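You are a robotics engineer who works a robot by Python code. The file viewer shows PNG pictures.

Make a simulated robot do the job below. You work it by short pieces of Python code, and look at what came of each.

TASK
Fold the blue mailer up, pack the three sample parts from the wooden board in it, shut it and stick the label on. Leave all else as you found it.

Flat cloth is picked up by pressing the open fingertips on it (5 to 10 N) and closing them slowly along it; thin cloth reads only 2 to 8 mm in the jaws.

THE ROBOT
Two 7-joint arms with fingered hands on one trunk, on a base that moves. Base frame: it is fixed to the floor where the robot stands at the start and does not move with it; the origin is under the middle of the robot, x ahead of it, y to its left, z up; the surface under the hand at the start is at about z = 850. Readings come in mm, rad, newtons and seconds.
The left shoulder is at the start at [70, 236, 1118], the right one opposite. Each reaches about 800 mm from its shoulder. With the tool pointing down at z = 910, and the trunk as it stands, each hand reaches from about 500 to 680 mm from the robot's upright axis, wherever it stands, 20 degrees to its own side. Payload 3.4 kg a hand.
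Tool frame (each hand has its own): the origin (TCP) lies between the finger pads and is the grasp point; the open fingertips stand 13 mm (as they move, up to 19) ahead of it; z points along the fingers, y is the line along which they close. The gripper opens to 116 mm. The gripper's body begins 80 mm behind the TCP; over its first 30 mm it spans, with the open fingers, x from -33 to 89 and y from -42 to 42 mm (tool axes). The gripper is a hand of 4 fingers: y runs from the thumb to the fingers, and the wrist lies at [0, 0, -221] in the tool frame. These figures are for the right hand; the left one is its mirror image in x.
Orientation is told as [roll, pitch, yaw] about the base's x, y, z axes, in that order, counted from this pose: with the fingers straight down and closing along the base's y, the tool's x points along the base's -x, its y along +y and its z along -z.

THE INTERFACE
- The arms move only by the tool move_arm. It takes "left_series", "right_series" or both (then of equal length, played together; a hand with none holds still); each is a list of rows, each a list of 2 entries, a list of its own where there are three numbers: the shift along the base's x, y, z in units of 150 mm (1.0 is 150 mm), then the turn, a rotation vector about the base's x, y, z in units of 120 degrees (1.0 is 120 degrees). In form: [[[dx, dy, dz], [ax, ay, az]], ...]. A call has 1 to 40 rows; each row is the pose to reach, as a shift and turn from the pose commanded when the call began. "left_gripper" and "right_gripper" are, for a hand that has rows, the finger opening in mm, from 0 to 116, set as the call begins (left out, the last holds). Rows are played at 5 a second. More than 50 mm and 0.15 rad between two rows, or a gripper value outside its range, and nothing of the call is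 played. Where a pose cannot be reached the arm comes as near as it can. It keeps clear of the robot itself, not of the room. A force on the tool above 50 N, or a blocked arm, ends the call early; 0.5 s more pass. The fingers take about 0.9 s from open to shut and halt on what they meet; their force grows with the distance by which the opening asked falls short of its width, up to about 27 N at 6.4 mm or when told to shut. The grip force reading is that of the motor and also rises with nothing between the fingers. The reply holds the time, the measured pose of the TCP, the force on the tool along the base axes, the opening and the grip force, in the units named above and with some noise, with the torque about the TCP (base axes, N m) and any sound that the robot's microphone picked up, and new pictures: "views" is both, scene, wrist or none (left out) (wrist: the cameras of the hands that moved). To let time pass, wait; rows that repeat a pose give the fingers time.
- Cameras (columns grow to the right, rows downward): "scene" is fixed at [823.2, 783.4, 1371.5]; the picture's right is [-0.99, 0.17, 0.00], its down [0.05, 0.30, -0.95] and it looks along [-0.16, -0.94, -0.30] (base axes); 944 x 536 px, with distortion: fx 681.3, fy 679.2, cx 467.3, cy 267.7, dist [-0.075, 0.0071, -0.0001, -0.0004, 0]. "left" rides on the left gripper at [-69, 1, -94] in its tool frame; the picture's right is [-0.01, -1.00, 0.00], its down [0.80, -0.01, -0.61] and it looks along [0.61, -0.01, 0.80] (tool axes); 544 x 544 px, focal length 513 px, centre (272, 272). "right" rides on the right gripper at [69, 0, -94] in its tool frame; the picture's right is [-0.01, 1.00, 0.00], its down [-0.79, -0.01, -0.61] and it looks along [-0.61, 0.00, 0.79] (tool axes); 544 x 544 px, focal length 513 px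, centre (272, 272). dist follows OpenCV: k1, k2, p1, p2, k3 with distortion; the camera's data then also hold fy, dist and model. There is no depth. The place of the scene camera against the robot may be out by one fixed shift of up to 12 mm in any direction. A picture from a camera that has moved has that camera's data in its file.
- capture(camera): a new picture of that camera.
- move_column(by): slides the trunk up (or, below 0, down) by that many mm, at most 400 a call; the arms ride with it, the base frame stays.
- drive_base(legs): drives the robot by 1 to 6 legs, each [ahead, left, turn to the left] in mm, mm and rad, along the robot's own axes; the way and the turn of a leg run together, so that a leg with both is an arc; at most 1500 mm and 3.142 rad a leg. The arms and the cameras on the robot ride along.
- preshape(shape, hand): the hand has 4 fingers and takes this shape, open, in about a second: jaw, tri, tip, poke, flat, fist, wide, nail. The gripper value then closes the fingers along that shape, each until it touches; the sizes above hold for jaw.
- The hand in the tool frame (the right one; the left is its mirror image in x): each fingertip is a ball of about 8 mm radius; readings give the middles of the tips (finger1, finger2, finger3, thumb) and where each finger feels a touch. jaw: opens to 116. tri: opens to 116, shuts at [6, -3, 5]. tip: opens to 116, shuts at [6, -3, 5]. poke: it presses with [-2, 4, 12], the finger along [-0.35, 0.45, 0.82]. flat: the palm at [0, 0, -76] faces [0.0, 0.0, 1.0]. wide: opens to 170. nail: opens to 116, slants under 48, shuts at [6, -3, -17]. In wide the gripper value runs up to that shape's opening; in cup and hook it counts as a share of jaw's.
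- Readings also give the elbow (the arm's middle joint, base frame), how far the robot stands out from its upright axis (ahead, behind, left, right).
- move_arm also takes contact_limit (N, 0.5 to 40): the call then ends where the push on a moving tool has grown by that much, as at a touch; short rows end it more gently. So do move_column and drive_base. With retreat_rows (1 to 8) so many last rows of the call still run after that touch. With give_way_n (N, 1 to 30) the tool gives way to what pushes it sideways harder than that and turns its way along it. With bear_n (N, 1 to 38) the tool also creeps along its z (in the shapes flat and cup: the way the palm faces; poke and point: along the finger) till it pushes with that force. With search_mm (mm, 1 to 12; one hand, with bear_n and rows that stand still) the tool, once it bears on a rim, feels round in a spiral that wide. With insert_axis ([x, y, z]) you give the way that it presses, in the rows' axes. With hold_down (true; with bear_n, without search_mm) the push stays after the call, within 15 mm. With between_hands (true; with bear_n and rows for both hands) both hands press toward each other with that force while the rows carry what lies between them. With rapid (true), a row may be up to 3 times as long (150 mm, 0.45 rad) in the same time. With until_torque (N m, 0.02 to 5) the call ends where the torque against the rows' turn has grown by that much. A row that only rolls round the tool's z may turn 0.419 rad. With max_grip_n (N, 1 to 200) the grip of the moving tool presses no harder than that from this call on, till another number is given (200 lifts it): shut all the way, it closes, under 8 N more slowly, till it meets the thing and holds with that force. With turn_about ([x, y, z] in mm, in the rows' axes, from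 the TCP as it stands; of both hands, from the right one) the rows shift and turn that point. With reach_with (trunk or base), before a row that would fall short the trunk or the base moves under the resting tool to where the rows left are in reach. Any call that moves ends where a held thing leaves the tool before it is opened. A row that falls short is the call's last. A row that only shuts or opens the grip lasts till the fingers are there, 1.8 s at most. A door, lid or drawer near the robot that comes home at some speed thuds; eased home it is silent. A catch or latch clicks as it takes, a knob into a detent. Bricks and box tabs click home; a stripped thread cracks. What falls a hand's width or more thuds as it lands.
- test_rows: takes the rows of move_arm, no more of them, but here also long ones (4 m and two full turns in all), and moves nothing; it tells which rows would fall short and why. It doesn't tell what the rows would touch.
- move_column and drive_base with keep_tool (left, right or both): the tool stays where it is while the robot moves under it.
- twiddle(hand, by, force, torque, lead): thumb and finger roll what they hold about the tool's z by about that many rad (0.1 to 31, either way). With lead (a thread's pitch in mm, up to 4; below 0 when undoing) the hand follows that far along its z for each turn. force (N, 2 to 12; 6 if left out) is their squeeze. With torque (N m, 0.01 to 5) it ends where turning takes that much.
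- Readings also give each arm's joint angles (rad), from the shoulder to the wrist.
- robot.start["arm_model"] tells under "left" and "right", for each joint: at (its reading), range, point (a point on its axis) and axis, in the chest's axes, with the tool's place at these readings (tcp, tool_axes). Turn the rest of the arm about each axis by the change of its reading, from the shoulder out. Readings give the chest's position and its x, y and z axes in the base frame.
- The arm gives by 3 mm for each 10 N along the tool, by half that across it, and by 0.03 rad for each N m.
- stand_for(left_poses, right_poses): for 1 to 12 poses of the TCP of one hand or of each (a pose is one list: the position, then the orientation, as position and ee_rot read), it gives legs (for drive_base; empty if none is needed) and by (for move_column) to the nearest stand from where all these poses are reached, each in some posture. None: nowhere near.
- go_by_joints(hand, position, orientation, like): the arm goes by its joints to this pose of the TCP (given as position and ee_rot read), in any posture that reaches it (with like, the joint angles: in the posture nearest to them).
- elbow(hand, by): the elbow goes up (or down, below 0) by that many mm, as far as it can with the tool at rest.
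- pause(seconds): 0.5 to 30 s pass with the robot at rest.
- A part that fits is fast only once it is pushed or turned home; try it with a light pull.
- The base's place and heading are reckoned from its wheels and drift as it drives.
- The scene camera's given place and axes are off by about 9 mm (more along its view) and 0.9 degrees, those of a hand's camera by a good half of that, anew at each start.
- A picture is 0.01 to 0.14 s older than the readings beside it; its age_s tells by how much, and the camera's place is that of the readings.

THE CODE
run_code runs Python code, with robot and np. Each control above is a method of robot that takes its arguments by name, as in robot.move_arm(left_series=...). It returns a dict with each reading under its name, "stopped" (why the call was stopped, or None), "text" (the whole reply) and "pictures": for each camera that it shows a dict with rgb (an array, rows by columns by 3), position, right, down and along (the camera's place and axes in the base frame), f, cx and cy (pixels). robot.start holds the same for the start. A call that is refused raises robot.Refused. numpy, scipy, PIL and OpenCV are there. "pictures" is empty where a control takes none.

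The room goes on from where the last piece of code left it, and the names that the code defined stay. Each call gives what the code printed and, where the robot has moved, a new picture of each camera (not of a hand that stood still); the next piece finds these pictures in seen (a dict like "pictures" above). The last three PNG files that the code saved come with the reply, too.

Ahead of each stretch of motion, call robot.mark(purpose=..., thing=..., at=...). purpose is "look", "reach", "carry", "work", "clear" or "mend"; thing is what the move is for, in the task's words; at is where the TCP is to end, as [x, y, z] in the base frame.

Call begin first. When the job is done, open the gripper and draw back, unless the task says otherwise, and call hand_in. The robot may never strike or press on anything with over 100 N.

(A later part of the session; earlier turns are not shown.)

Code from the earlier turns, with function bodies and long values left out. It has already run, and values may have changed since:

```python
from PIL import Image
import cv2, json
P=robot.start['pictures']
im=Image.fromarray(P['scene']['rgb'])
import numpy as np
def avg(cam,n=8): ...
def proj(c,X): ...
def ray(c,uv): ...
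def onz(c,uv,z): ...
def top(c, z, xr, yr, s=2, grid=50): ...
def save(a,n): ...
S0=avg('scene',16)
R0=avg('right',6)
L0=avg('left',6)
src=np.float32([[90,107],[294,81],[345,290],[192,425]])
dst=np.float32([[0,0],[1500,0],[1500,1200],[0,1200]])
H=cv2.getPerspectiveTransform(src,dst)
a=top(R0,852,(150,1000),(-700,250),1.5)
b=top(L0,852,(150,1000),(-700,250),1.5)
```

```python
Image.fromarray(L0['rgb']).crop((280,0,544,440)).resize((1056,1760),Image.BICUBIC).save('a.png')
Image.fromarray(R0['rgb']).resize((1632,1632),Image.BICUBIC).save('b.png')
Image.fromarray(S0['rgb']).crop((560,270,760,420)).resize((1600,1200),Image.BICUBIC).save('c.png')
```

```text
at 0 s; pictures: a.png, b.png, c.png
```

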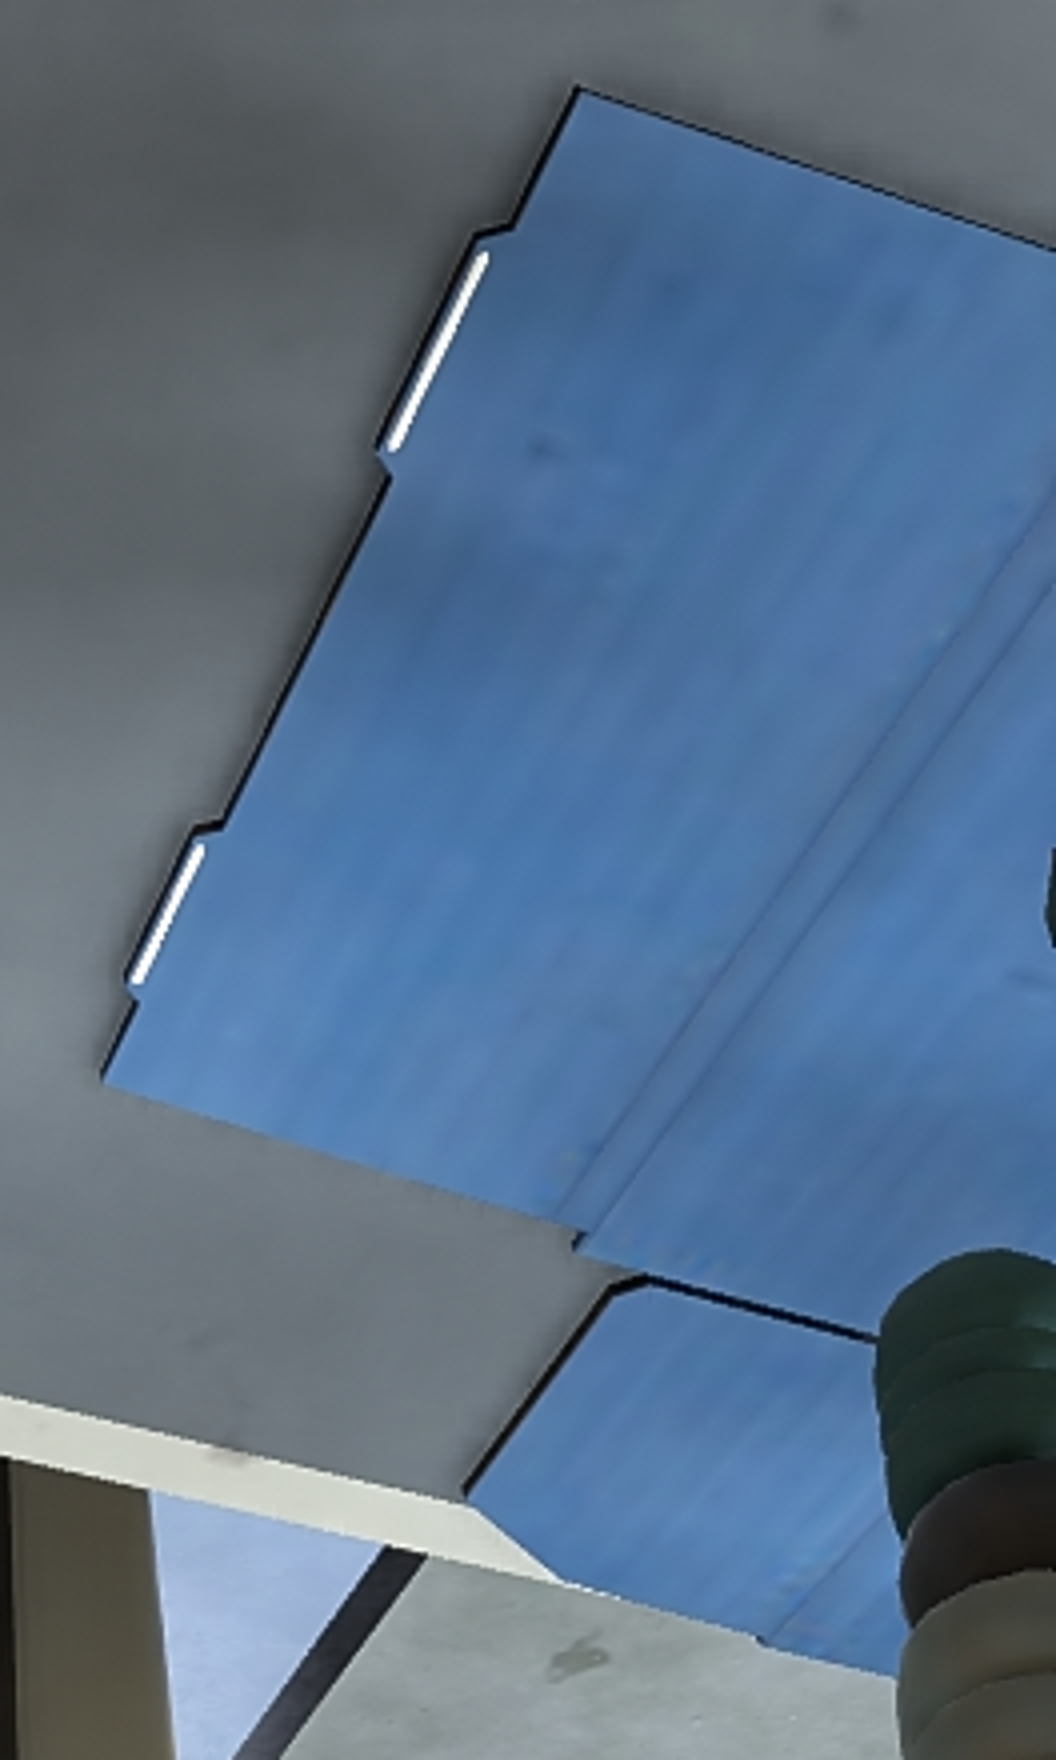

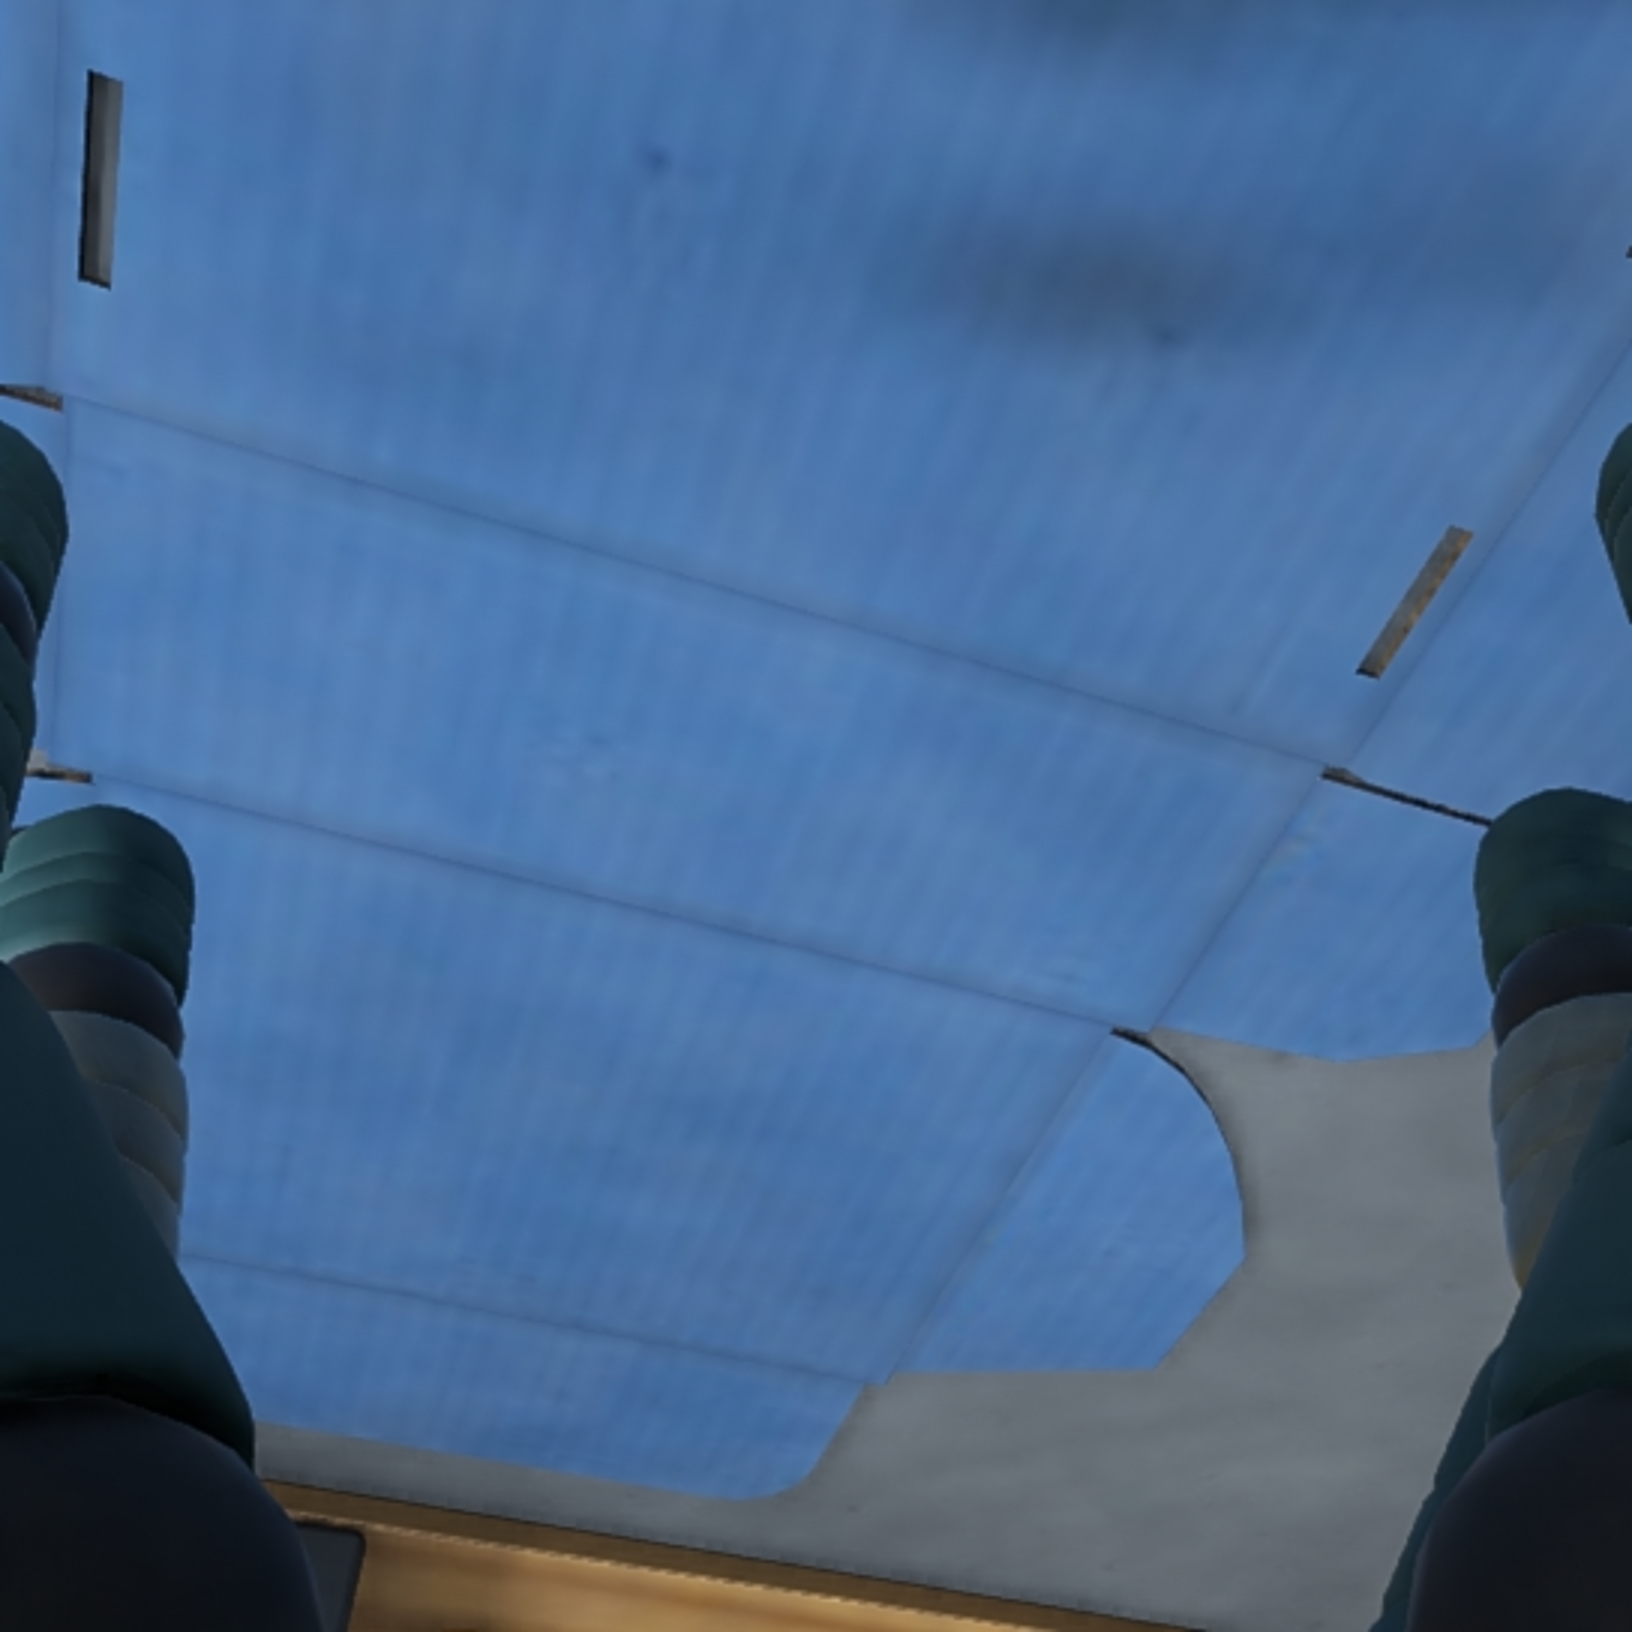

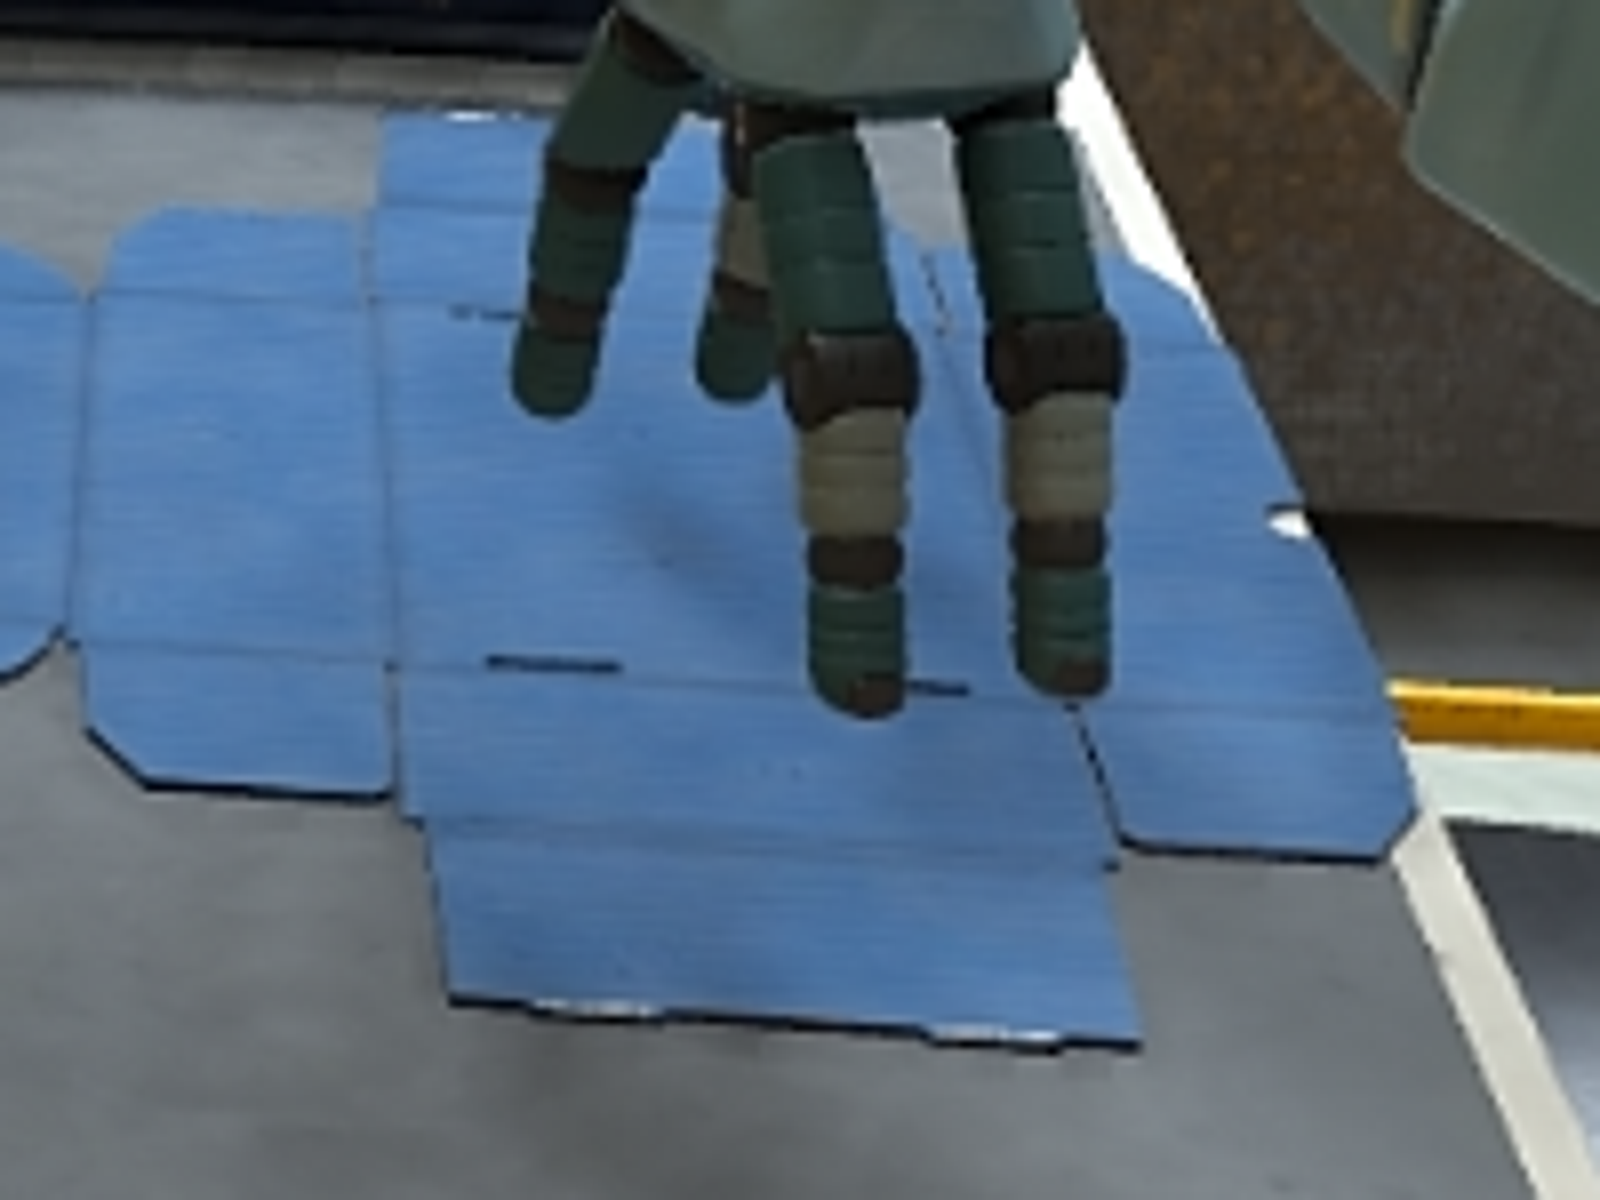

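```python
from scipy.optimize import least_squares
from scipy.spatial.transform import Rotation as Rot
def zz(p,k,off=(0,0)): return (np.array(p,float)+0.5)/k-0.5+np.array(off)
sc=lambda *p: zz(p,8,(560,270)); lc=lambda *p: zz(p,4,(280,0)); rc=lambda *p: zz(p,3); sb=lambda *p: zz(p,4,(320,210))
obs={
'in_LB':{'s':sc(449,995),'l':lc(581,91)},
'in_LF':{'s':sc(1142,1040),'l':lc(105,1078)},
'out_LF':{'s':sc(1120,858),'l':lc(577,1250)},
'earLF1':{'s':sc(1125,835),'l':lc(615,1297)},
'earLF2':{'s':sc(1385,847),'l':lc(468,1497)},
'earLF3':{'s':sc(1418,808),'l':lc(560,1580)},
'matFL':{'s':sb(1763,927),'l':np.array([94,304.])},
'baseBL':{'s':sc(393,668),'r':rc(1350,768)},
'baseBR':{'s':sc(372,298),'r':rc(52,392)},
'backTL':{'s':sc(76,645),'r':rc(1152,1028)},
'earLB3':{'s':sc(86,728),'r':rc(1348,1062)},
'earLB2':{'s':sc(148,777),'r':rc(1478,1046)},
'slotB':{'s':sc(486,660),'r':rc(1367,675)},
'slotF':{'s':sc(622,667),'r':rc(1462,529)},
'dustL1':{'s':sb(735,597),'r':rc(1160,1366)},
'dustL2':{'s':sb(846,603),'r':rc(1246,1256)},
'lidFL':{'s':sb(690,533),'r':rc(886,1383)},
}
def adj(c,p):
    c=dict(c); A=np.array([c['right'],c['down'],c['along']]).T
    c['position']=np.array(c['position'])+A@p[:3]; A=A@Rot.from_rotvec(p[3:6]).as_matrix()
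    c['right'],c['down'],c['along']=A.T; return c
R0m=np.diag([-1.,1,-1])
def Rm(e): return Rot.from_euler('xyz',e).as_matrix()@R0m
st=robot.start
tipsL=np.array(st['left_position'])+np.array(st['left_fingertips'])@Rm(st['left_ee_rot']).T
print(tipsL)
tip_px=[sc(856,672),sc(1062,652),sc(738,365),sc(555,378)]
print(proj(S0,tipsL),tip_px)
names=list(obs)
X0=np.array([onz(R0 if 'r' in obs[n] else L0,obs[n].get('r',obs[n].get('l')),852)[0] for n in names])
def res(p,wz):
    cams={'s':adj(S0,p[:6]),'l':adj(L0,p[6:12]),'r':adj(R0,p[12:18])}
    X=p[19:].reshape(-1,3); r=[]
    for n,x in zip(names,X):
        for k,uv in obs[n].items(): r+=list((proj(cams[k],x)-uv)/(0.5 if k=='s' else 0.8))
        r.append((x[2]-(p[18]-(3 if n=='matFL' else 0)))/(0.5 if n in('matFL','baseBL','baseBR','slotB','slotF') else wz))
    r+=list(((proj(cams['s'],tipsL)-np.array(tip_px))/0.8).ravel())
    r+=list(p[:3]/7)+list(p[3:6]/0.01)+list(p[6:9]/3)+list(p[9:12]/0.006)+list(p[12:15]/3)+list(p[15:18]/0.006)+[(p[18]-853)/5]
    return np.array(r)
for wz in (0.5,8):
    s=least_squares(res,np.r_[np.zeros(18),853,X0.ravel()],args=(wz,),x_scale='jac')
    print('cost',s.cost,np.round(s.x[:19],4))
    for n,x in zip(names,s.x[19:].reshape(-1,3)): print(n,x.round(1))
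    if wz==0.5: cal=s.x.copy()
```

```text
[[ 427.52844195   20.92422845  978.44730536]
 [ 389.62998075   20.58512998  979.68490415]
 [ 390.36094716 -111.41323906  978.65230514]
 [ 427.95991016 -110.57544008  978.41550535]]
[[664.01586787 363.70881563]
 [690.1722811  360.5172849 ]
 [648.89320295 324.54667535]
 [625.84142107 326.57338994]] [array([666.5625, 353.5625]), array([692.3125, 351.0625]), array([651.8125, 315.1875]), array([628.9375, 316.8125])]
cost 21.09342175135852 [ 3.873900e+00  1.917800e+00  1.114300e+00 -1.230000e-02 -7.100000e-03
  1.000000e-03  3.966000e-01 -6.333900e+00 -1.163600e+00  2.800000e-03
  3.700000e-03  7.400000e-03 -1.215300e+00  2.033100e+00 -2.344200e+00
 -4.900000e-03 -5.000000e-04 -1.000000e-04  8.506415e+02]
in_LB [ 439.4 -108.7  850.5]
in_LF [315.  -66.4 850.5]
out_LF [ 283.4 -137.1  850.5]
earLF1 [ 275.8 -144.5  851.1]
earLF2 [ 228.8 -129.4  850.5]
earLF3 [ 209.2 -147.9  850.4]
matFL [288.4  55.2 848. ]
baseBL [ 397.7 -249.4  850.6]
baseBR [ 324.9 -462.5  850.7]
backTL [ 463.5 -276.7  850.5]
earLB3 [ 474.1 -234.1  850.6]
earLB2 [ 469.  -208.   850.8]
slotB [ 377.2 -250.5  850.7]
slotF [ 349.4 -241.   850.8]
dustL1 [ 586.1 -259.5  850.6]
dustL2 [ 540.5 -245.   850.7]
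lidFL [ 592.6 -329.3  850.6]
cost 15.60984487187767 [ 1.155300e+00  1.565600e+00 -3.809000e-01 -1.380000e-02 -5.400000e-03
 -3.900000e-03  1.891100e+00 -5.238800e+00 -1.150600e+00  2.800000e-03
  3.700000e-03  6.000000e-03 -2.516000e-01  2.243100e+00 -1.682900e+00
 -3.200000e-03  7.000000e-04  2.000000e-04  8.508473e+02]
in_LB [ 437.9 -111.   847.8]
in_LF [312.6 -68.2 848.9]
out_LF [ 280.7 -139.6  848.8]
earLF1 [ 275.2 -145.6  852. ]
earLF2 [ 225.8 -131.9  849. ]
earLF3 [ 205.7 -150.8  848.6]
matFL [286.6  54.2 847.9]
baseBL [ 397.4 -248.4  850.7]
baseBR [ 324.9 -460.8  850.8]
backTL [ 463.6 -275.4  849.7]
earLB3 [ 474.1 -232.8  850. ]
earLB2 [ 468.7 -207.   850.6]
slotB [ 377.  -249.5  850.9]
slotF [ 349.2 -240.   851. ]
dustL1 [ 586.3 -258.1  849.6]
dustL2 [ 540.5 -243.7  850. ]
lidFL [ 592.7 -327.9  849.6]
at 0 s; pictures: none, as the robot has not moved
```

```python
SC=adj(S0,cal[:6]); calL=cal[6:12].copy(); calR=cal[12:18].copy(); calS=cal[:6].copy()
th0=np.radians(-18.86)
class Fr:
    def __init__(s,o,th): s.o=np.array(o,float); s.th=th; s.R=Rot.from_euler('z',th).as_matrix()
    def w(s,p): return s.o+np.asarray(p,float)@s.R.T
    def b(s,p): return (np.asarray(p,float)-s.o)@s.R
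B=Fr([361.3-71.7*np.cos(th0),-356-71.7*np.sin(th0),848],th0)
print(B.o, B.b([0,0,0]))
def topB(c,F,z,ur,vr,s=2,grid=50):
    xs=np.arange(ur[1],ur[0],-1/s); ys=np.arange(vr[1],vr[0],-1/s)
    X,Y=np.meshgrid(xs,ys,indexing='ij')
    uv=proj(c,F.w(np.stack([X,Y,np.full_like(X,z)],-1))).astype(np.float32)
    o=cv2.remap(c['rgb'],uv[...,0],uv[...,1],cv2.INTER_CUBIC)
    if grid:
        for x in np.arange(np.ceil(ur[0]/grid)*grid,ur[1],grid):
            r=int(round((ur[1]-x)*s)); cv2.putText(o,str(int(x)),(2,r-2),0,0.45,(255,255,0),1)
            for y in np.arange(np.ceil(vr[0]/grid)*grid,vr[1],grid):
                q=int(round((vr[1]-y)*s)); cv2.drawMarker(o,(q,r),(255,0,0),0,7,1)
        for y in np.arange(np.ceil(vr[0]/grid)*grid,vr[1],grid):
            q=int(round((vr[1]-y)*s)); cv2.putText(o,str(int(y)),(q+2,14),0,0.45,(255,255,0),1)
    return o
save(topB(SC,B,3,(-200,560),(-400,350),2),'a.png')
a=topB(adj(R0,calR),B,3,(-170,380),(-170,300),3,25); b=topB(adj(L0,calL),B,3,(-170,380),(-170,300),3,25)
save(np.maximum(a,b),'b.png')
for n,x in zip(names,cal[19:].reshape(-1,3)): print(n,B.b(x).round(1))
AM=robot.start['arm_model']
def fk(h,q):
    m=AM[h]; R=np.eye(3); t=np.zeros(3); pts=[]; axs=[]
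    for i in range(7):
        a=np.array(m['axis'][i]); a=a/np.linalg.norm(a); p=np.array(m['point'][i])
        pts.append(R@p+t); axs.append(R@a)
        Ri=Rot.from_rotvec(a*(q[i]-m['at'][i])).as_matrix()
        t=t+R@(p-Ri@p); R=R@Ri
    return R@np.array(m['tcp'])+t, R@np.array(m['tool_axes']).T, np.array(pts), np.array(axs)
def ik(h,p,R,q0,w=0.02):
    rg=np.array(AM[h]['range']); q0=np.clip(q0,rg[:,0]+.03,rg[:,1]-.03)
    def f(q):
        a,b,_,_=fk(h,q); return np.r_[(a-p),200*Rot.from_matrix(b@R.T).as_rotvec(),w*50*(q-q0)]
    s=least_squares(f,q0,bounds=(rg[:,0]+.02,rg[:,1]-.02),max_nfev=60)
    return s.x,np.linalg.norm(s.fun[:6])
for h in('left','right'):
    P_=np.array(AM[h]['point']); print(np.linalg.norm(P_[3]-P_[1]),np.linalg.norm(P_[5]-P_[3]))
    print(np.linalg.norm(fk(h,np.zeros(7))[2][5]-fk(h,np.zeros(7))[2][1]), fk(h,np.zeros(7))[2].round())
```

```text
[ 293.44948228 -332.82248406  848.        ] [-385.28169772  220.09411157 -848.        ]
in_LB [ 65.7 259.3   2.5]
in_LF [-65.7 259.1   2.5]
out_LF [-72.7 181.9   2.5]
earLF1 [-77.6 172.5   3.1]
earLF2 [-126.9  171.6    2.5]
earLF3 [-139.5  147.7    2.4]
matFL [-130.2  365.6   -0. ]
baseBL [ 71.6 112.6   2.6]
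baseBR [  71.7 -112.5    2.7]
backTL [142.8 108.1   2.5]
earLB3 [139.  151.8   2.6]
earLB2 [125.7 174.8   2.8]
slotB [ 52.7 105.    2.7]
slotF [ 23.2 104.9   2.8]
dustL1 [253.3 164.    2.6]
dustL2 [205.4 163.    2.7]
lidFL [281.9 100.    2.6]
274.98519960172405 304.8825019577214
577.0230702989753 [[  68.  171.    0.]
 [  68.  238.   -0.]
 [  68.  238.  -82.]
 [  97.  237. -274.]
 [  68.  237. -371.]
 [  69.  237. -577.]
 [  69.  237. -632.]]
274.91633272688614 304.84004002099203
576.9030245245758 [[  68. -168.    0.]
 [  68. -234.    1.]
 [  68. -235.  -81.]
 [  97. -235. -273.]
 [  68. -235. -370.]
 [  69. -235. -576.]
 [  69. -235. -631.]]
at 0 s; pictures: a.png, b.png
```

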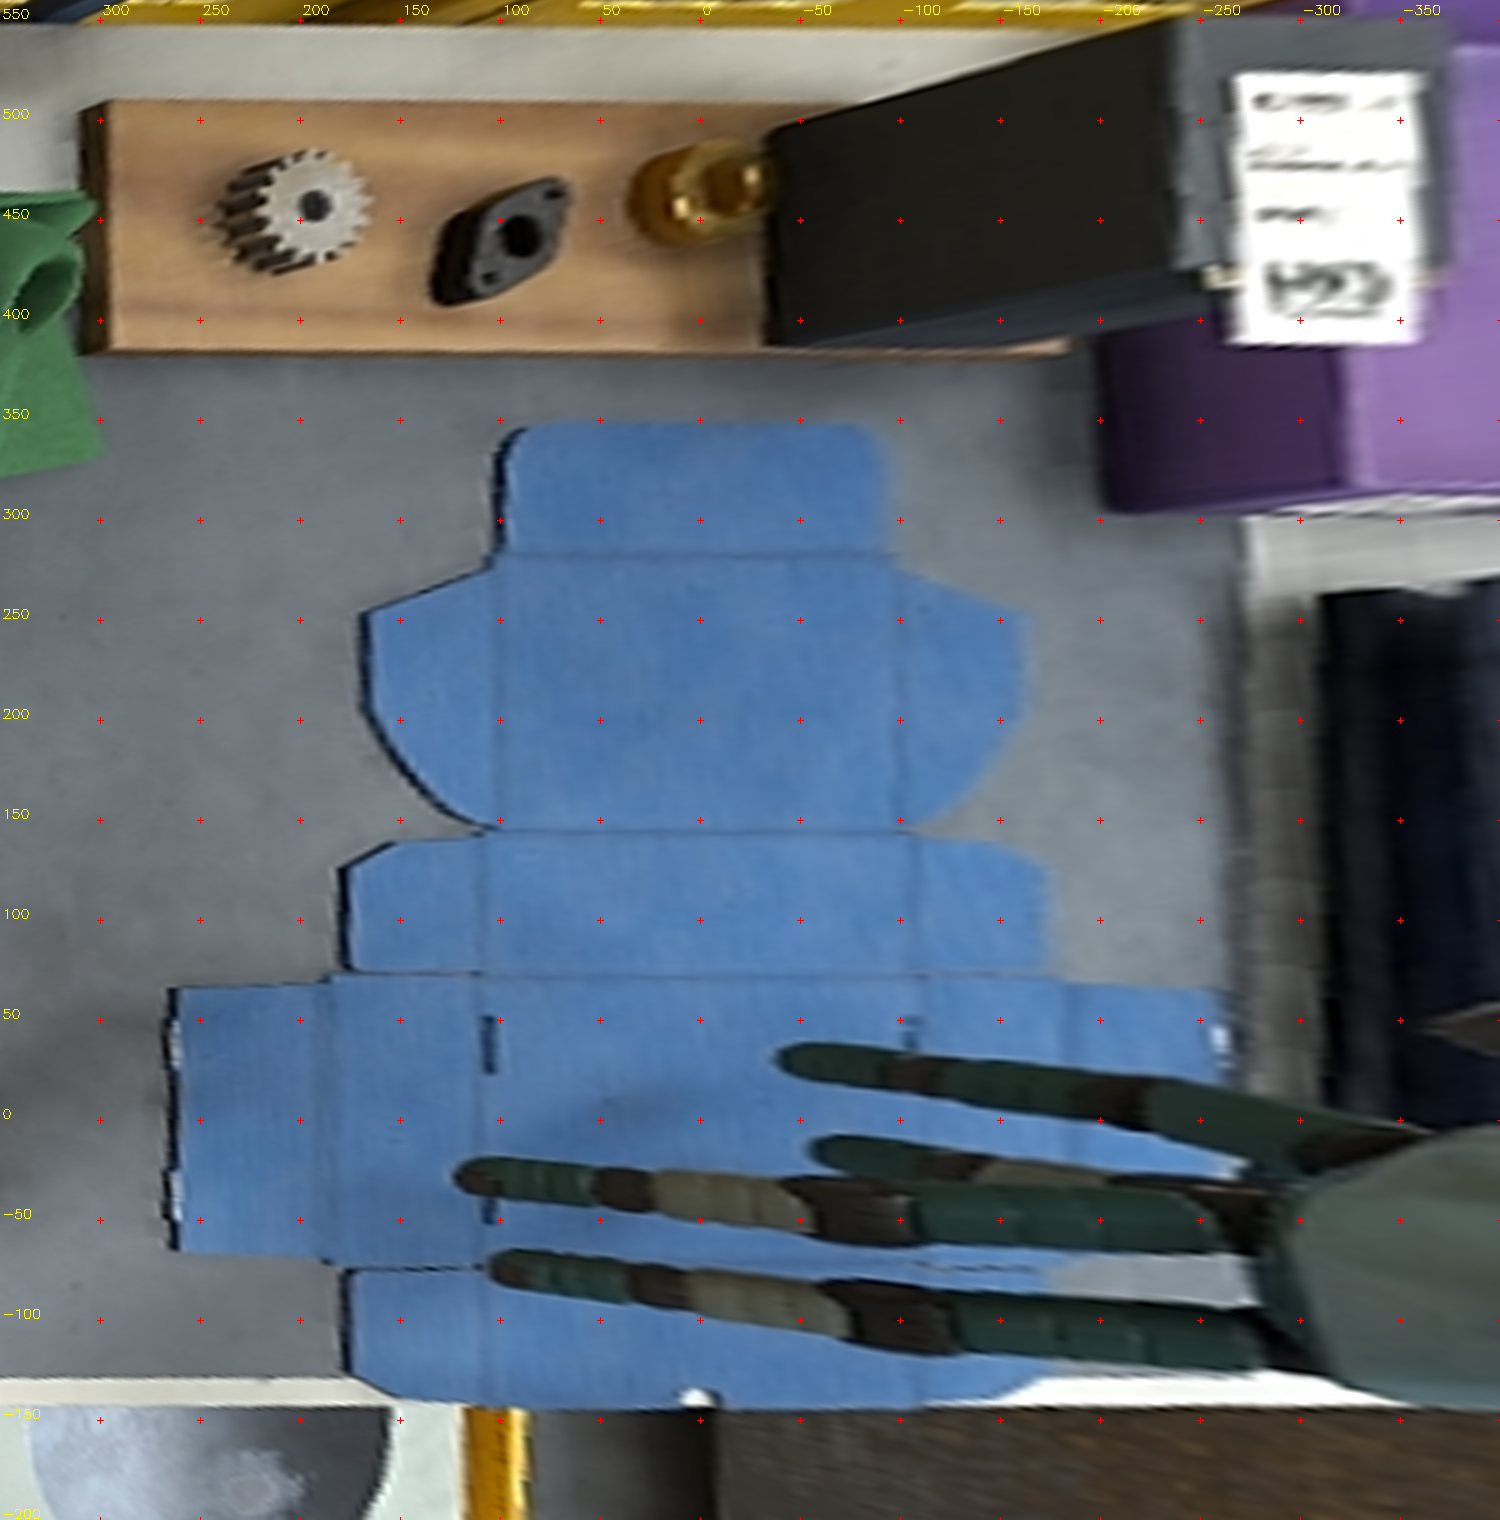

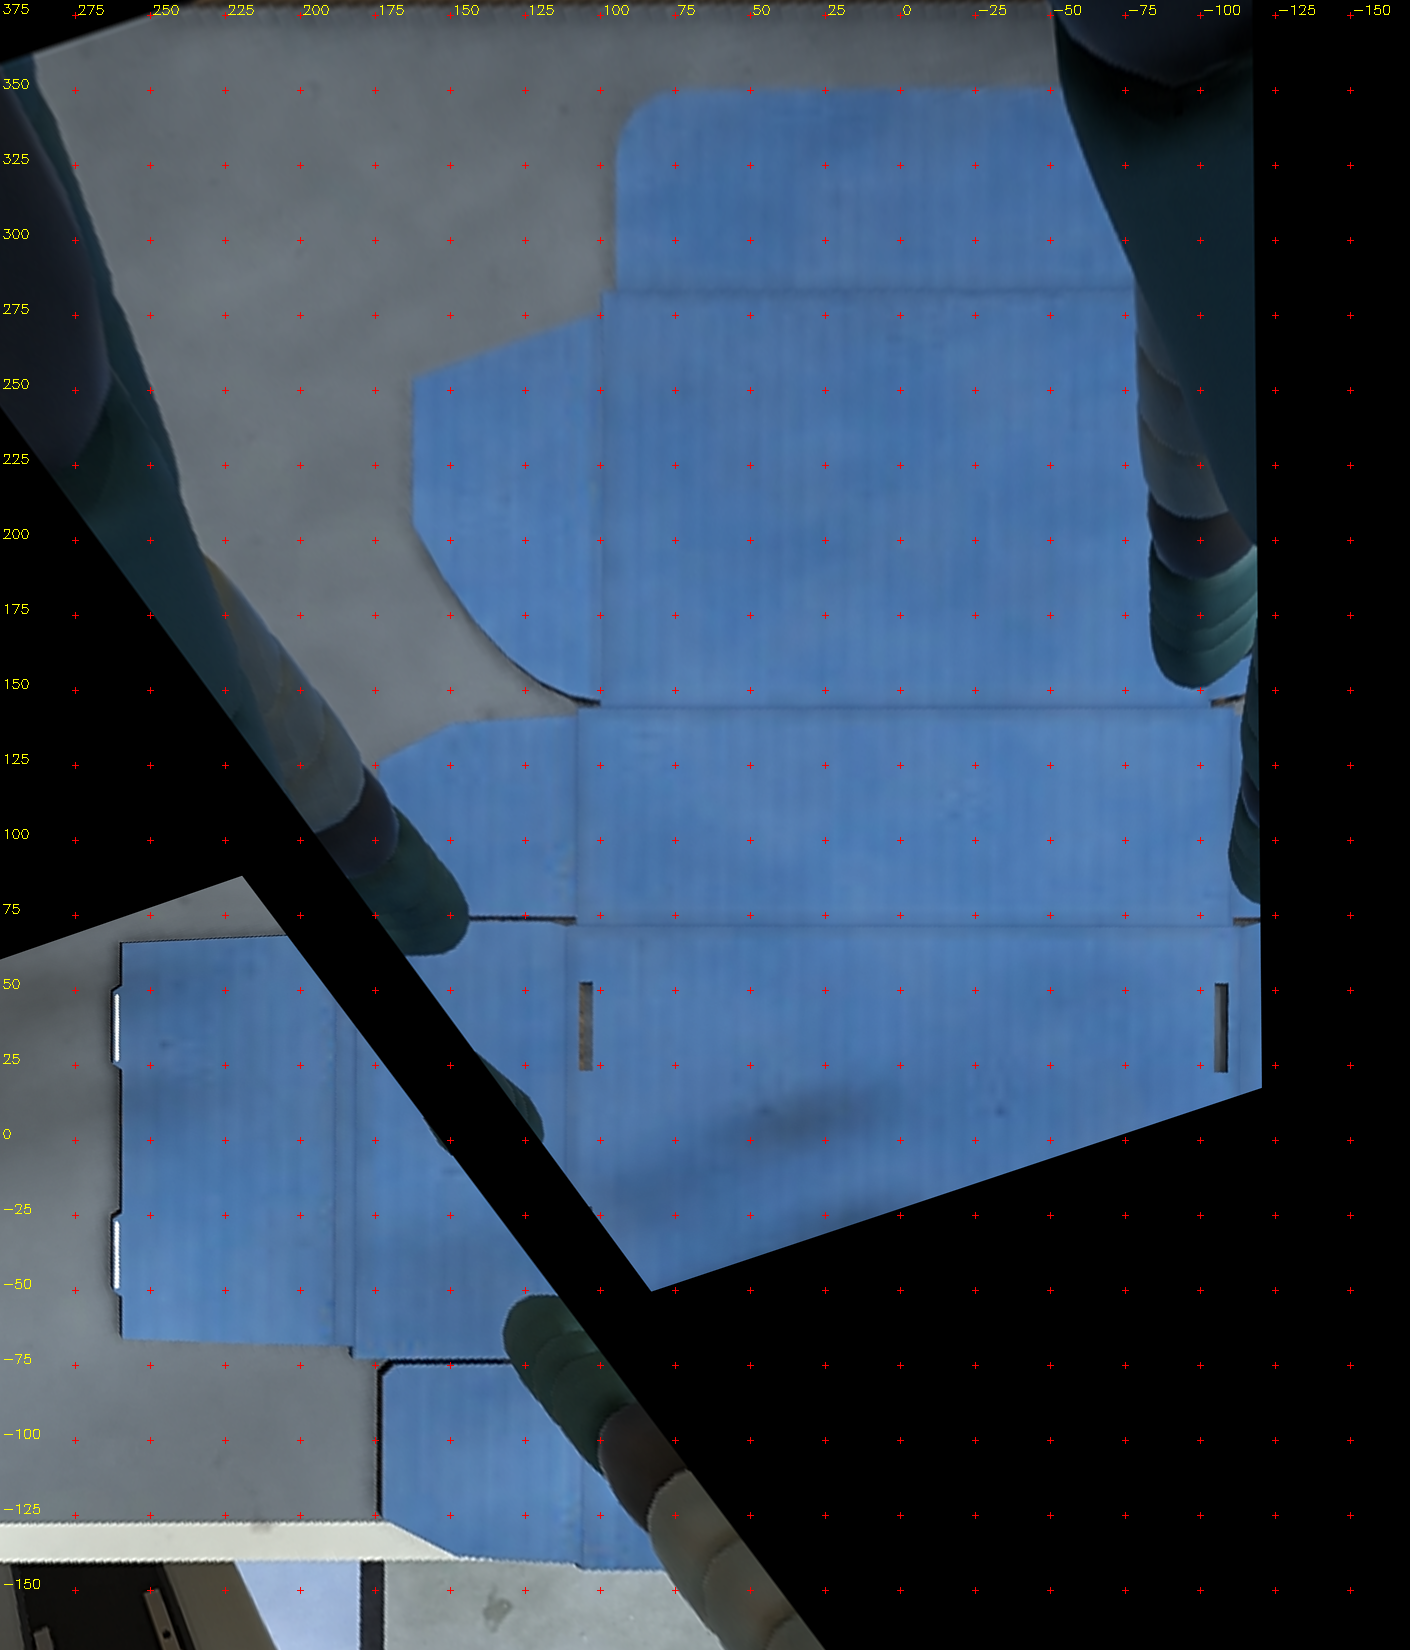

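```python
def ori(yaw=0,lean=0,az=0):
    # box-frame orientation: yaw about z, then wrist leans by 'lean' deg toward azimuth az (0=+U, 90=+V)
    a=np.radians(az); ax=np.array([-np.sin(a),np.cos(a),0])
    return Rot.from_rotvec(ax*np.radians(lean)).as_matrix()@Rot.from_euler('z',yaw,degrees=True).as_matrix()@R0m
qL=np.array(st['left_joint angles']); qR=np.array(st['right_joint angles'])
def chk(h,poses,D,T,q):
    for n,p,R in poses:
        pc=np.array([p[0]+D-2,p[1],p[2]+848-1118-T])
        q,e=ik(h,pc,R,q,0.004); pts=fk(h,q)[2]
        print('  ',h,n,'err %.1f'%e,q.round(2),'elb',pts[3].round(),'wr',pts[5].round())
for D,T in((320,60),(320,140)):
    print(D,T)
    chk('left',[('mid',(100,150,100),ori(45)),('hook',(235,125,5),ori(90,5,0)),('45',(185,125,140),ori(90,10,90)),('90',(45,125,200),ori(90,25,90)),('120',(-50,125,170),ori(90,30,90))],D,T,qL)
    chk('right',[('hold',(-40,-60,13),ori(0)),('hold',(-50,-70,13),ori(45,35,-120)),('hold',(-50,-80,13),ori(60,45,-110))],D,T,qR)
for D,T in((390,140),):
    print(D,T)
    chk('left',[('front',(-140,50,5),ori(90)),('front',(-50,50,70),ori(90)),('side',(240,0,5)[1::-1]+(5,),ori(180)),('in',(0,70,30),ori(180))],D,T,qL)
    chk('right',[('hold',(10,-70,13),ori(0,15,-90))],D,T,qR)
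```

```text
320 60
   left mid err 0.0 [ 1.25  0.79 -1.25  2.   -1.74  1.75  0.37] elb [272. 413. -58.] wr [418. 150.  -8.]
   left hook err 0.0 [ 1.23  0.33 -1.32  1.06 -1.86  1.6   0.7 ] elb [323. 299. -83.] wr [ 572.  125. -104.]
   left 45 err 0.0 [ 1.3   0.62 -1.12  1.61 -1.68  1.72  0.93] elb [300. 376. -52.] wr [503. 164.  28.]
   left 90 err 0.0 [ 1.19  1.04 -0.9   2.24 -1.34  1.55  1.17] elb [220. 463. -43.] wr [363. 219.  71.]
   left 120 err 24.9 [ 1.51  1.34 -1.36  2.49 -1.16  1.24  1.1 ] elb [157. 498.  -0.] wr [305. 233.  34.]
   right hold err 0.0 [ 0.6   0.49 -1.12  2.3   0.84 -1.99 -0.12] elb [ 222. -341. -201.] wr [278. -60. -96.]
   right hold err 33.6 [ 1.84  0.82 -2.55  2.49  0.4  -0.53 -0.17] elb [ 264. -424.   31.] wr [ 245. -181. -152.]
   right hold err 16.8 [ 1.7   1.21 -2.55  2.49  0.4  -0.28 -0.8 ] elb [ 180. -485.   -8.] wr [ 232. -234. -174.]
320 140
   left mid err 0.0 [ 1.13  0.79 -1.36  1.95 -1.89  1.59  0.34] elb [263. 412. -85.] wr [418. 150. -88.]
   left hook err 0.0 [ 1.12  0.23 -1.35  0.86 -1.92  1.44  0.61] elb [ 316.  274. -112.] wr [ 572.  125. -184.]
   left 45 err 0.0 [ 1.16  0.63 -1.18  1.59 -1.79  1.57  0.88] elb [289. 378. -84.] wr [503. 164. -52.]
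   left 90 err 0.0 [ 1.02  1.1  -1.01  2.27 -1.52  1.38  1.09] elb [200. 470. -64.] wr [363. 219.  -9.]
   left 120 err 22.8 [ 1.16  1.36 -1.38  2.49 -1.45  1.08  1.02] elb [148. 499. -29.] wr [301. 237. -53.]
   right hold err 0.0 [ 0.33  0.47 -1.08  2.15  0.54 -1.85 -0.34] elb [ 164. -336. -236.] wr [ 278.  -60. -176.]
   right hold err 0.0 [ 0.24  1.08 -1.24  2.41  0.33 -0.84 -0.96] elb [ 113. -462. -146.] wr [ 205. -180. -216.]
   right hold err 0.0 [ 0.36  1.23 -1.37  2.33  0.53 -0.41 -1.32] elb [ 114. -483. -108.] wr [ 214. -227. -240.]
390 140
   left front err 0.0 [ 0.86  0.54 -1.65  2.18 -2.32  1.57  1.67] elb [ 256.  354. -163.] wr [ 248.   50. -183.]
   left front err 0.0 [ 1.02  0.52 -1.45  2.05 -2.06  1.64  1.48] elb [ 284.  350. -127.] wr [ 338.   50. -118.]
   left side err 0.0 [ 0.49  0.95 -0.91  1.96 -2.19  1.51  2.4 ] elb [ 167.  447. -149.] wr [ 388.  240. -183.]
   left in err 0.0 [ 0.8   0.5  -1.23  1.85 -2.23  1.67  2.77] elb [ 256.  345. -170.] wr [ 388.   70. -159.]
   right hold err 0.0 [ 0.78  0.68 -1.25  1.85  1.07 -1.31 -0.5 ] elb [ 236. -384. -156.] wr [ 398. -127. -183.]
at 0 s; pictures: none, as the robot has not moved
```

```python
def leg_to(r,xy,th):
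    x,y,h=r['robot x, y, heading']; d=np.array(xy[:2])-[x,y]
    c,s_=np.cos(h),np.sin(h); d=np.array([c*d[0]+s_*d[1],-s_*d[0]+c*d[1]]); f=th-h
    if abs(f)>1e-4: d=np.linalg.solve(np.array([[np.sin(f),-(1-np.cos(f))],[1-np.cos(f),np.sin(f)]])/f,d)
    return [float(d[0]),float(d[1]),float(f)]
robot.mark(purpose='reach',thing='blue mailer',at=[float(v) for v in B.w([74,-45,275])])
r=robot.move_column(by=140)
lg=leg_to(r,B.w([-335,0,0]),th0); print(lg)
r=robot.drive_base(legs=[lg]); print(r['text'])
r=robot.preshape(shape='nail',hand='left'); print(r['text'])
```

```text
[14.132547159020309, -224.05056993743892, -0.32916909692613056]
time: 4.4
left_position: [345.2, -402.2, 1123.2]
left_ee_rot: [0.004, 0.001, -0.341]
left_contact_force: [-0.7, -0.7, 0.2]
left_torque: [0.0, -0.02, -0.01]
left_width: 115.8
left_grip_force: 0.0
left_shape: jaw
left_fingertips: [[-18.9, 66.2, 5.4], [19.0, 65.9, 4.2], [18.4, -66.1, 5.1], [-19.2, -65.3, 5.3]]
left_joint angles: [1.517, 0.106, -1.243, 1.58, -1.625, 1.895, -0.115]
left_elbow: [380.5, -114.6, 1251.8]
right_position: [143.9, -647.4, 1120.2]
right_ee_rot: [0.004, 0.003, -0.341]
right_contact_force: [0.2, -0.2, 0.7]
right_torque: [0.01, 0.01, 0.01]
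right_width: 115.8
right_grip_force: 0.1
right_shape: jaw
right_fingertips: [[19.1, 65.9, 4.8], [-20.1, 65.2, 4.7], [-18.3, -64.9, 4.5], [18.3, -65.2, 4.8]]
right_joint angles: [-0.26, 1.344, 0.682, 2.388, 1.724, -2.012, -0.826]
right_elbow: [-120.3, -723.2, 1208.5]
trunk travel left (down, up): [-764.0, 176.0]
robot x, y, heading: [-24.8, -221.6, -0.345]
stands out: [505.0, 263.0, 297.0, 581.0]
chest position: [-23.1, -225.7, 1256.9]
chest axes: [[0.9422, -0.335, -0.0022], [0.335, 0.9422, 0.0028], [0.0011, -0.0034, 1.0]]
time: 5.3
left_position: [346.8, -400.0, 1124.3]
left_ee_rot: [0.002, 0.001, -0.341]
left_contact_force: [-0.5, 0.0, -0.4]
left_torque: [-0.02, 0.0, -0.02]
left_width: 115.8
left_grip_force: 0.0
left_shape: nail
left_fingertips: [[-18.9, 66.2, 5.4], [19.0, 65.9, 4.2], [18.4, -66.1, 5.1], [-19.2, -65.3, 5.3]]
left_joint angles: [1.517, 0.108, -1.241, 1.581, -1.625, 1.895, -0.115]
left_elbow: [380.5, -114.6, 1251.8]
right_position: [146.0, -646.4, 1120.1]
right_ee_rot: [0.002, 0.003, -0.341]
right_contact_force: [-0.1, -0.6, 1.2]
right_torque: [0.0, 0.01, 0.01]
right_width: 115.8
right_grip_force: 0.0
right_shape: jaw
right_fingertips: [[19.1, 65.9, 4.8], [-20.1, 65.2, 4.7], [-18.3, -64.9, 4.5], [18.3, -65.2, 4.8]]
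right_joint angles: [-0.26, 1.346, 0.681, 2.388, 1.726, -2.012, -0.826]
right_elbow: [-117.4, -728.4, 1209.1]
trunk travel left (down, up): [-764.0, 176.0]
robot x, y, heading: [-24.8, -221.6, -0.345]
stands out: [505.0, 263.0, 299.0, 579.0]
chest position: [-23.1, -223.9, 1256.9]
chest axes: [[0.9423, -0.3347, -0.0022], [0.3347, 0.9423, 0.0014], [0.0016, -0.002, 1.0]]
at 5 s; pictures: scene, right, left
```

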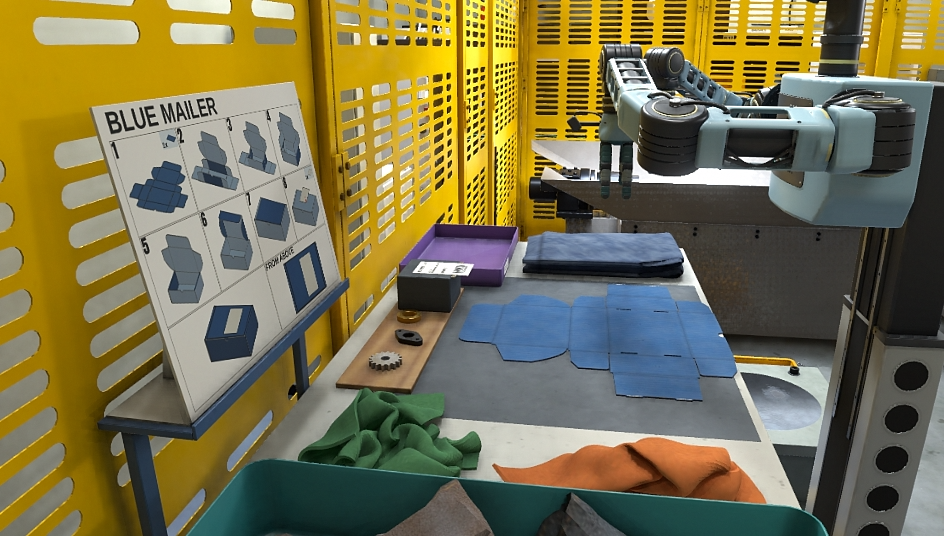

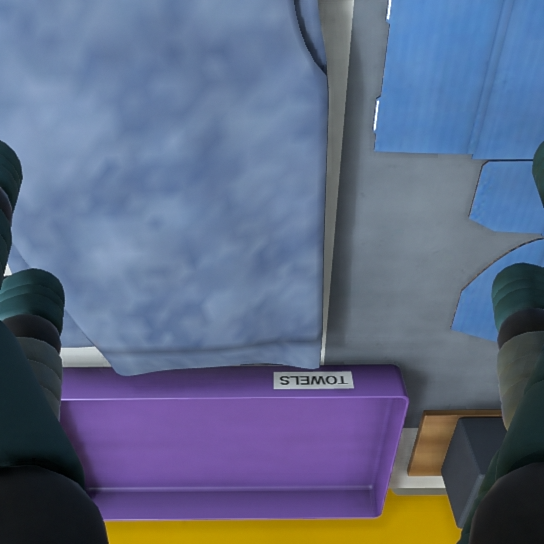

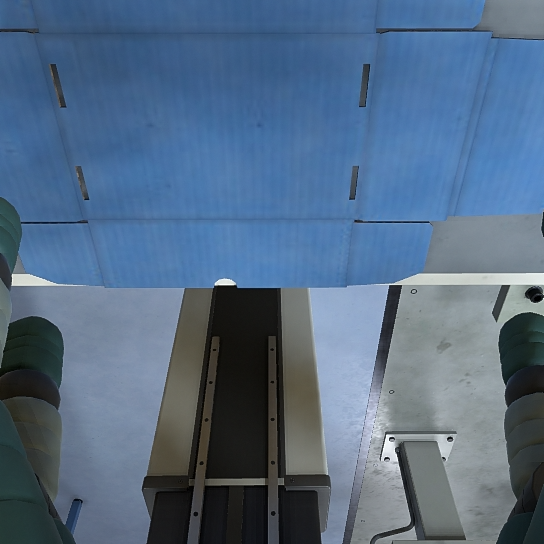

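```python
from scipy.spatial.transform import Slerp
last=r
S1=avg('scene',8); R1=avg('right',4); L1=avg('left',4)
def fix(c,h): return adj(c,{'left':calL,'right':calR,'scene':calS}[h])
def pose(h,r=None):
    r=r or last
    return B.b(r[h+'_position']), B.R.T@Rm(r[h+'_ee_rot'])
def tips(h,r=None):
    r=r or last; p,R=pose(h,r); return p+np.array(r[h+'_fingertips'])@R.T
def path(wps,step=35,astep=0.13,smooth=0):
    # wps: list of (p,R) incl. the start; returns rows after the start
    ps=np.array([w[0] for w in wps],float); rs=Rot.from_matrix(np.array([w[1] for w in wps]))
    seg=[max(np.linalg.norm(ps[i+1]-ps[i])/step,(rs[i+1]*rs[i].inv()).magnitude()/astep,1e-3) for i in range(len(wps)-1)]
    t=np.r_[0,np.cumsum(seg)]; n=int(np.ceil(t[-1]-1e-6)); tt=np.linspace(0,t[-1],n+1); tt[-1]=t[-1]
    P=np.stack([np.interp(tt,t,ps[:,k]) for k in range(3)],1); Rr=Slerp(t,rs)(tt).as_matrix()
    for _ in range(smooth): P[1:-1]=(P[:-2]+2*P[1:-1]+P[2:])/4
    return [(P[i],Rr[i]) for i in range(1,n+1)]
def retime(start,rows,n):
    if len(rows)==n: return rows
    w=[start]+rows; t=np.arange(len(w)); tt=np.linspace(0,len(rows),n+1)[1:]; tt[-1]=len(rows)
    ps=np.array([a[0] for a in w]); P=np.stack([np.interp(tt,t,ps[:,k]) for k in range(3)],1)
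    Rr=Slerp(t,Rot.from_matrix(np.array([a[1] for a in w])))(tt).as_matrix()
    return list(zip(P,Rr))
def series(start,rows):
    p0,R0_=start
    return [[[float(v) for v in B.R@(np.array(p)-p0)/150],[float(v) for v in B.R@Rot.from_matrix(R@R0_.T).as_rotvec()/np.radians(120)]] for p,R in rows]
def build(left,right,starts=None):
    starts=starts or {}
    kw={}; n=max(len(left or []),len(right or []))
    for h,rows in(('left',left),('right',right)):
        if rows:
            s0=starts.get(h) or pose(h); kw[h+'_series']=series(s0,retime(s0,rows,n))
    return kw
def show(r,hs=('left','right')):
    print('t',r['time'],'stopped',r['stopped'])
    for h in hs:
        p,R=pose(h,r)
        print(' ',h,p.round(1),'z',R[:,2].round(2),'y',R[:,1].round(2),'F',(np.array(r[h+'_contact_force'])@B.R).round(1),'w',r[h+'_width'],'g',r[h+'_grip_force'],'q',np.round(r[h+'_joint angles'],2))
    std=('time','trunk travel','robot x','stands out','chest ','left_position','right_position')
    skip=('ee_rot','contact_force','torque:','width','grip_force','_shape','_fingertips','joint angles','_elbow')
    for l in r['text'].split('\n'):
        if not l.startswith(std) and not any(k in l.split(':')[0]+':' for k in skip): print('  |',l)
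def move(left=None,right=None,lg=None,rg=None,starts=None,quiet=False,**kw):
    global last
    kw.update(build(left,right,starts))
    if lg is not None: kw['left_gripper']=lg
    if rg is not None: kw['right_gripper']=rg
    last=robot.move_arm(**kw)
    if not quiet: show(last,[h for h,x in(('left',left),('right',right)) if x])
    return last
def test(left=None,right=None):
    t=robot.test_rows(**build(left,right)); print('TEST',t['text'])
def mark(purpose,thing,p): robot.mark(purpose=purpose,thing=thing,at=[round(float(v),1) for v in B.w(p)])
def go(h,wps,**k): return path([pose(h)]+[(np.array(p,float),R) for p,R in wps],**k)
save(topB(fix(L1,'left'),B,3,(-170,120),(-270,200),3,25),'a.png')
save(topB(fix(R1,'right'),B,3,(-100,400),(-330,-80),3,25),'b.png')
print(pose('left'),pose('right'))
for i in range(4):
    c=robot.capture(camera='left'); print(c.get('left_position'),c['pictures']['left']['position'])
```

```text
(array([ 72.20178793, -46.32491996, 276.3       ]), array([[-9.99929516e-01,  1.18326033e-02, -9.76266611e-04],
       [ 1.18306212e-02,  9.99927992e-01,  2.01168930e-03],
       [ 9.99999833e-04,  1.99999767e-03, -9.99997500e-01]])) (array([ -38.16702701, -344.40599062,  272.1       ]), array([[-0.99992552,  0.0118366 , -0.00297612],
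       [ 0.01183057,  0.99992794,  0.00203535],
       [ 0.003     ,  0.00199999, -0.9999935 ]]))
None [ 411.2 -425.  1218.9]
None [ 411.2 -425.  1218.9]
None [ 411.2 -425.  1218.9]
None [ 411.2 -425.  1218.9]
at 5 s; pictures: a.png, b.png
```

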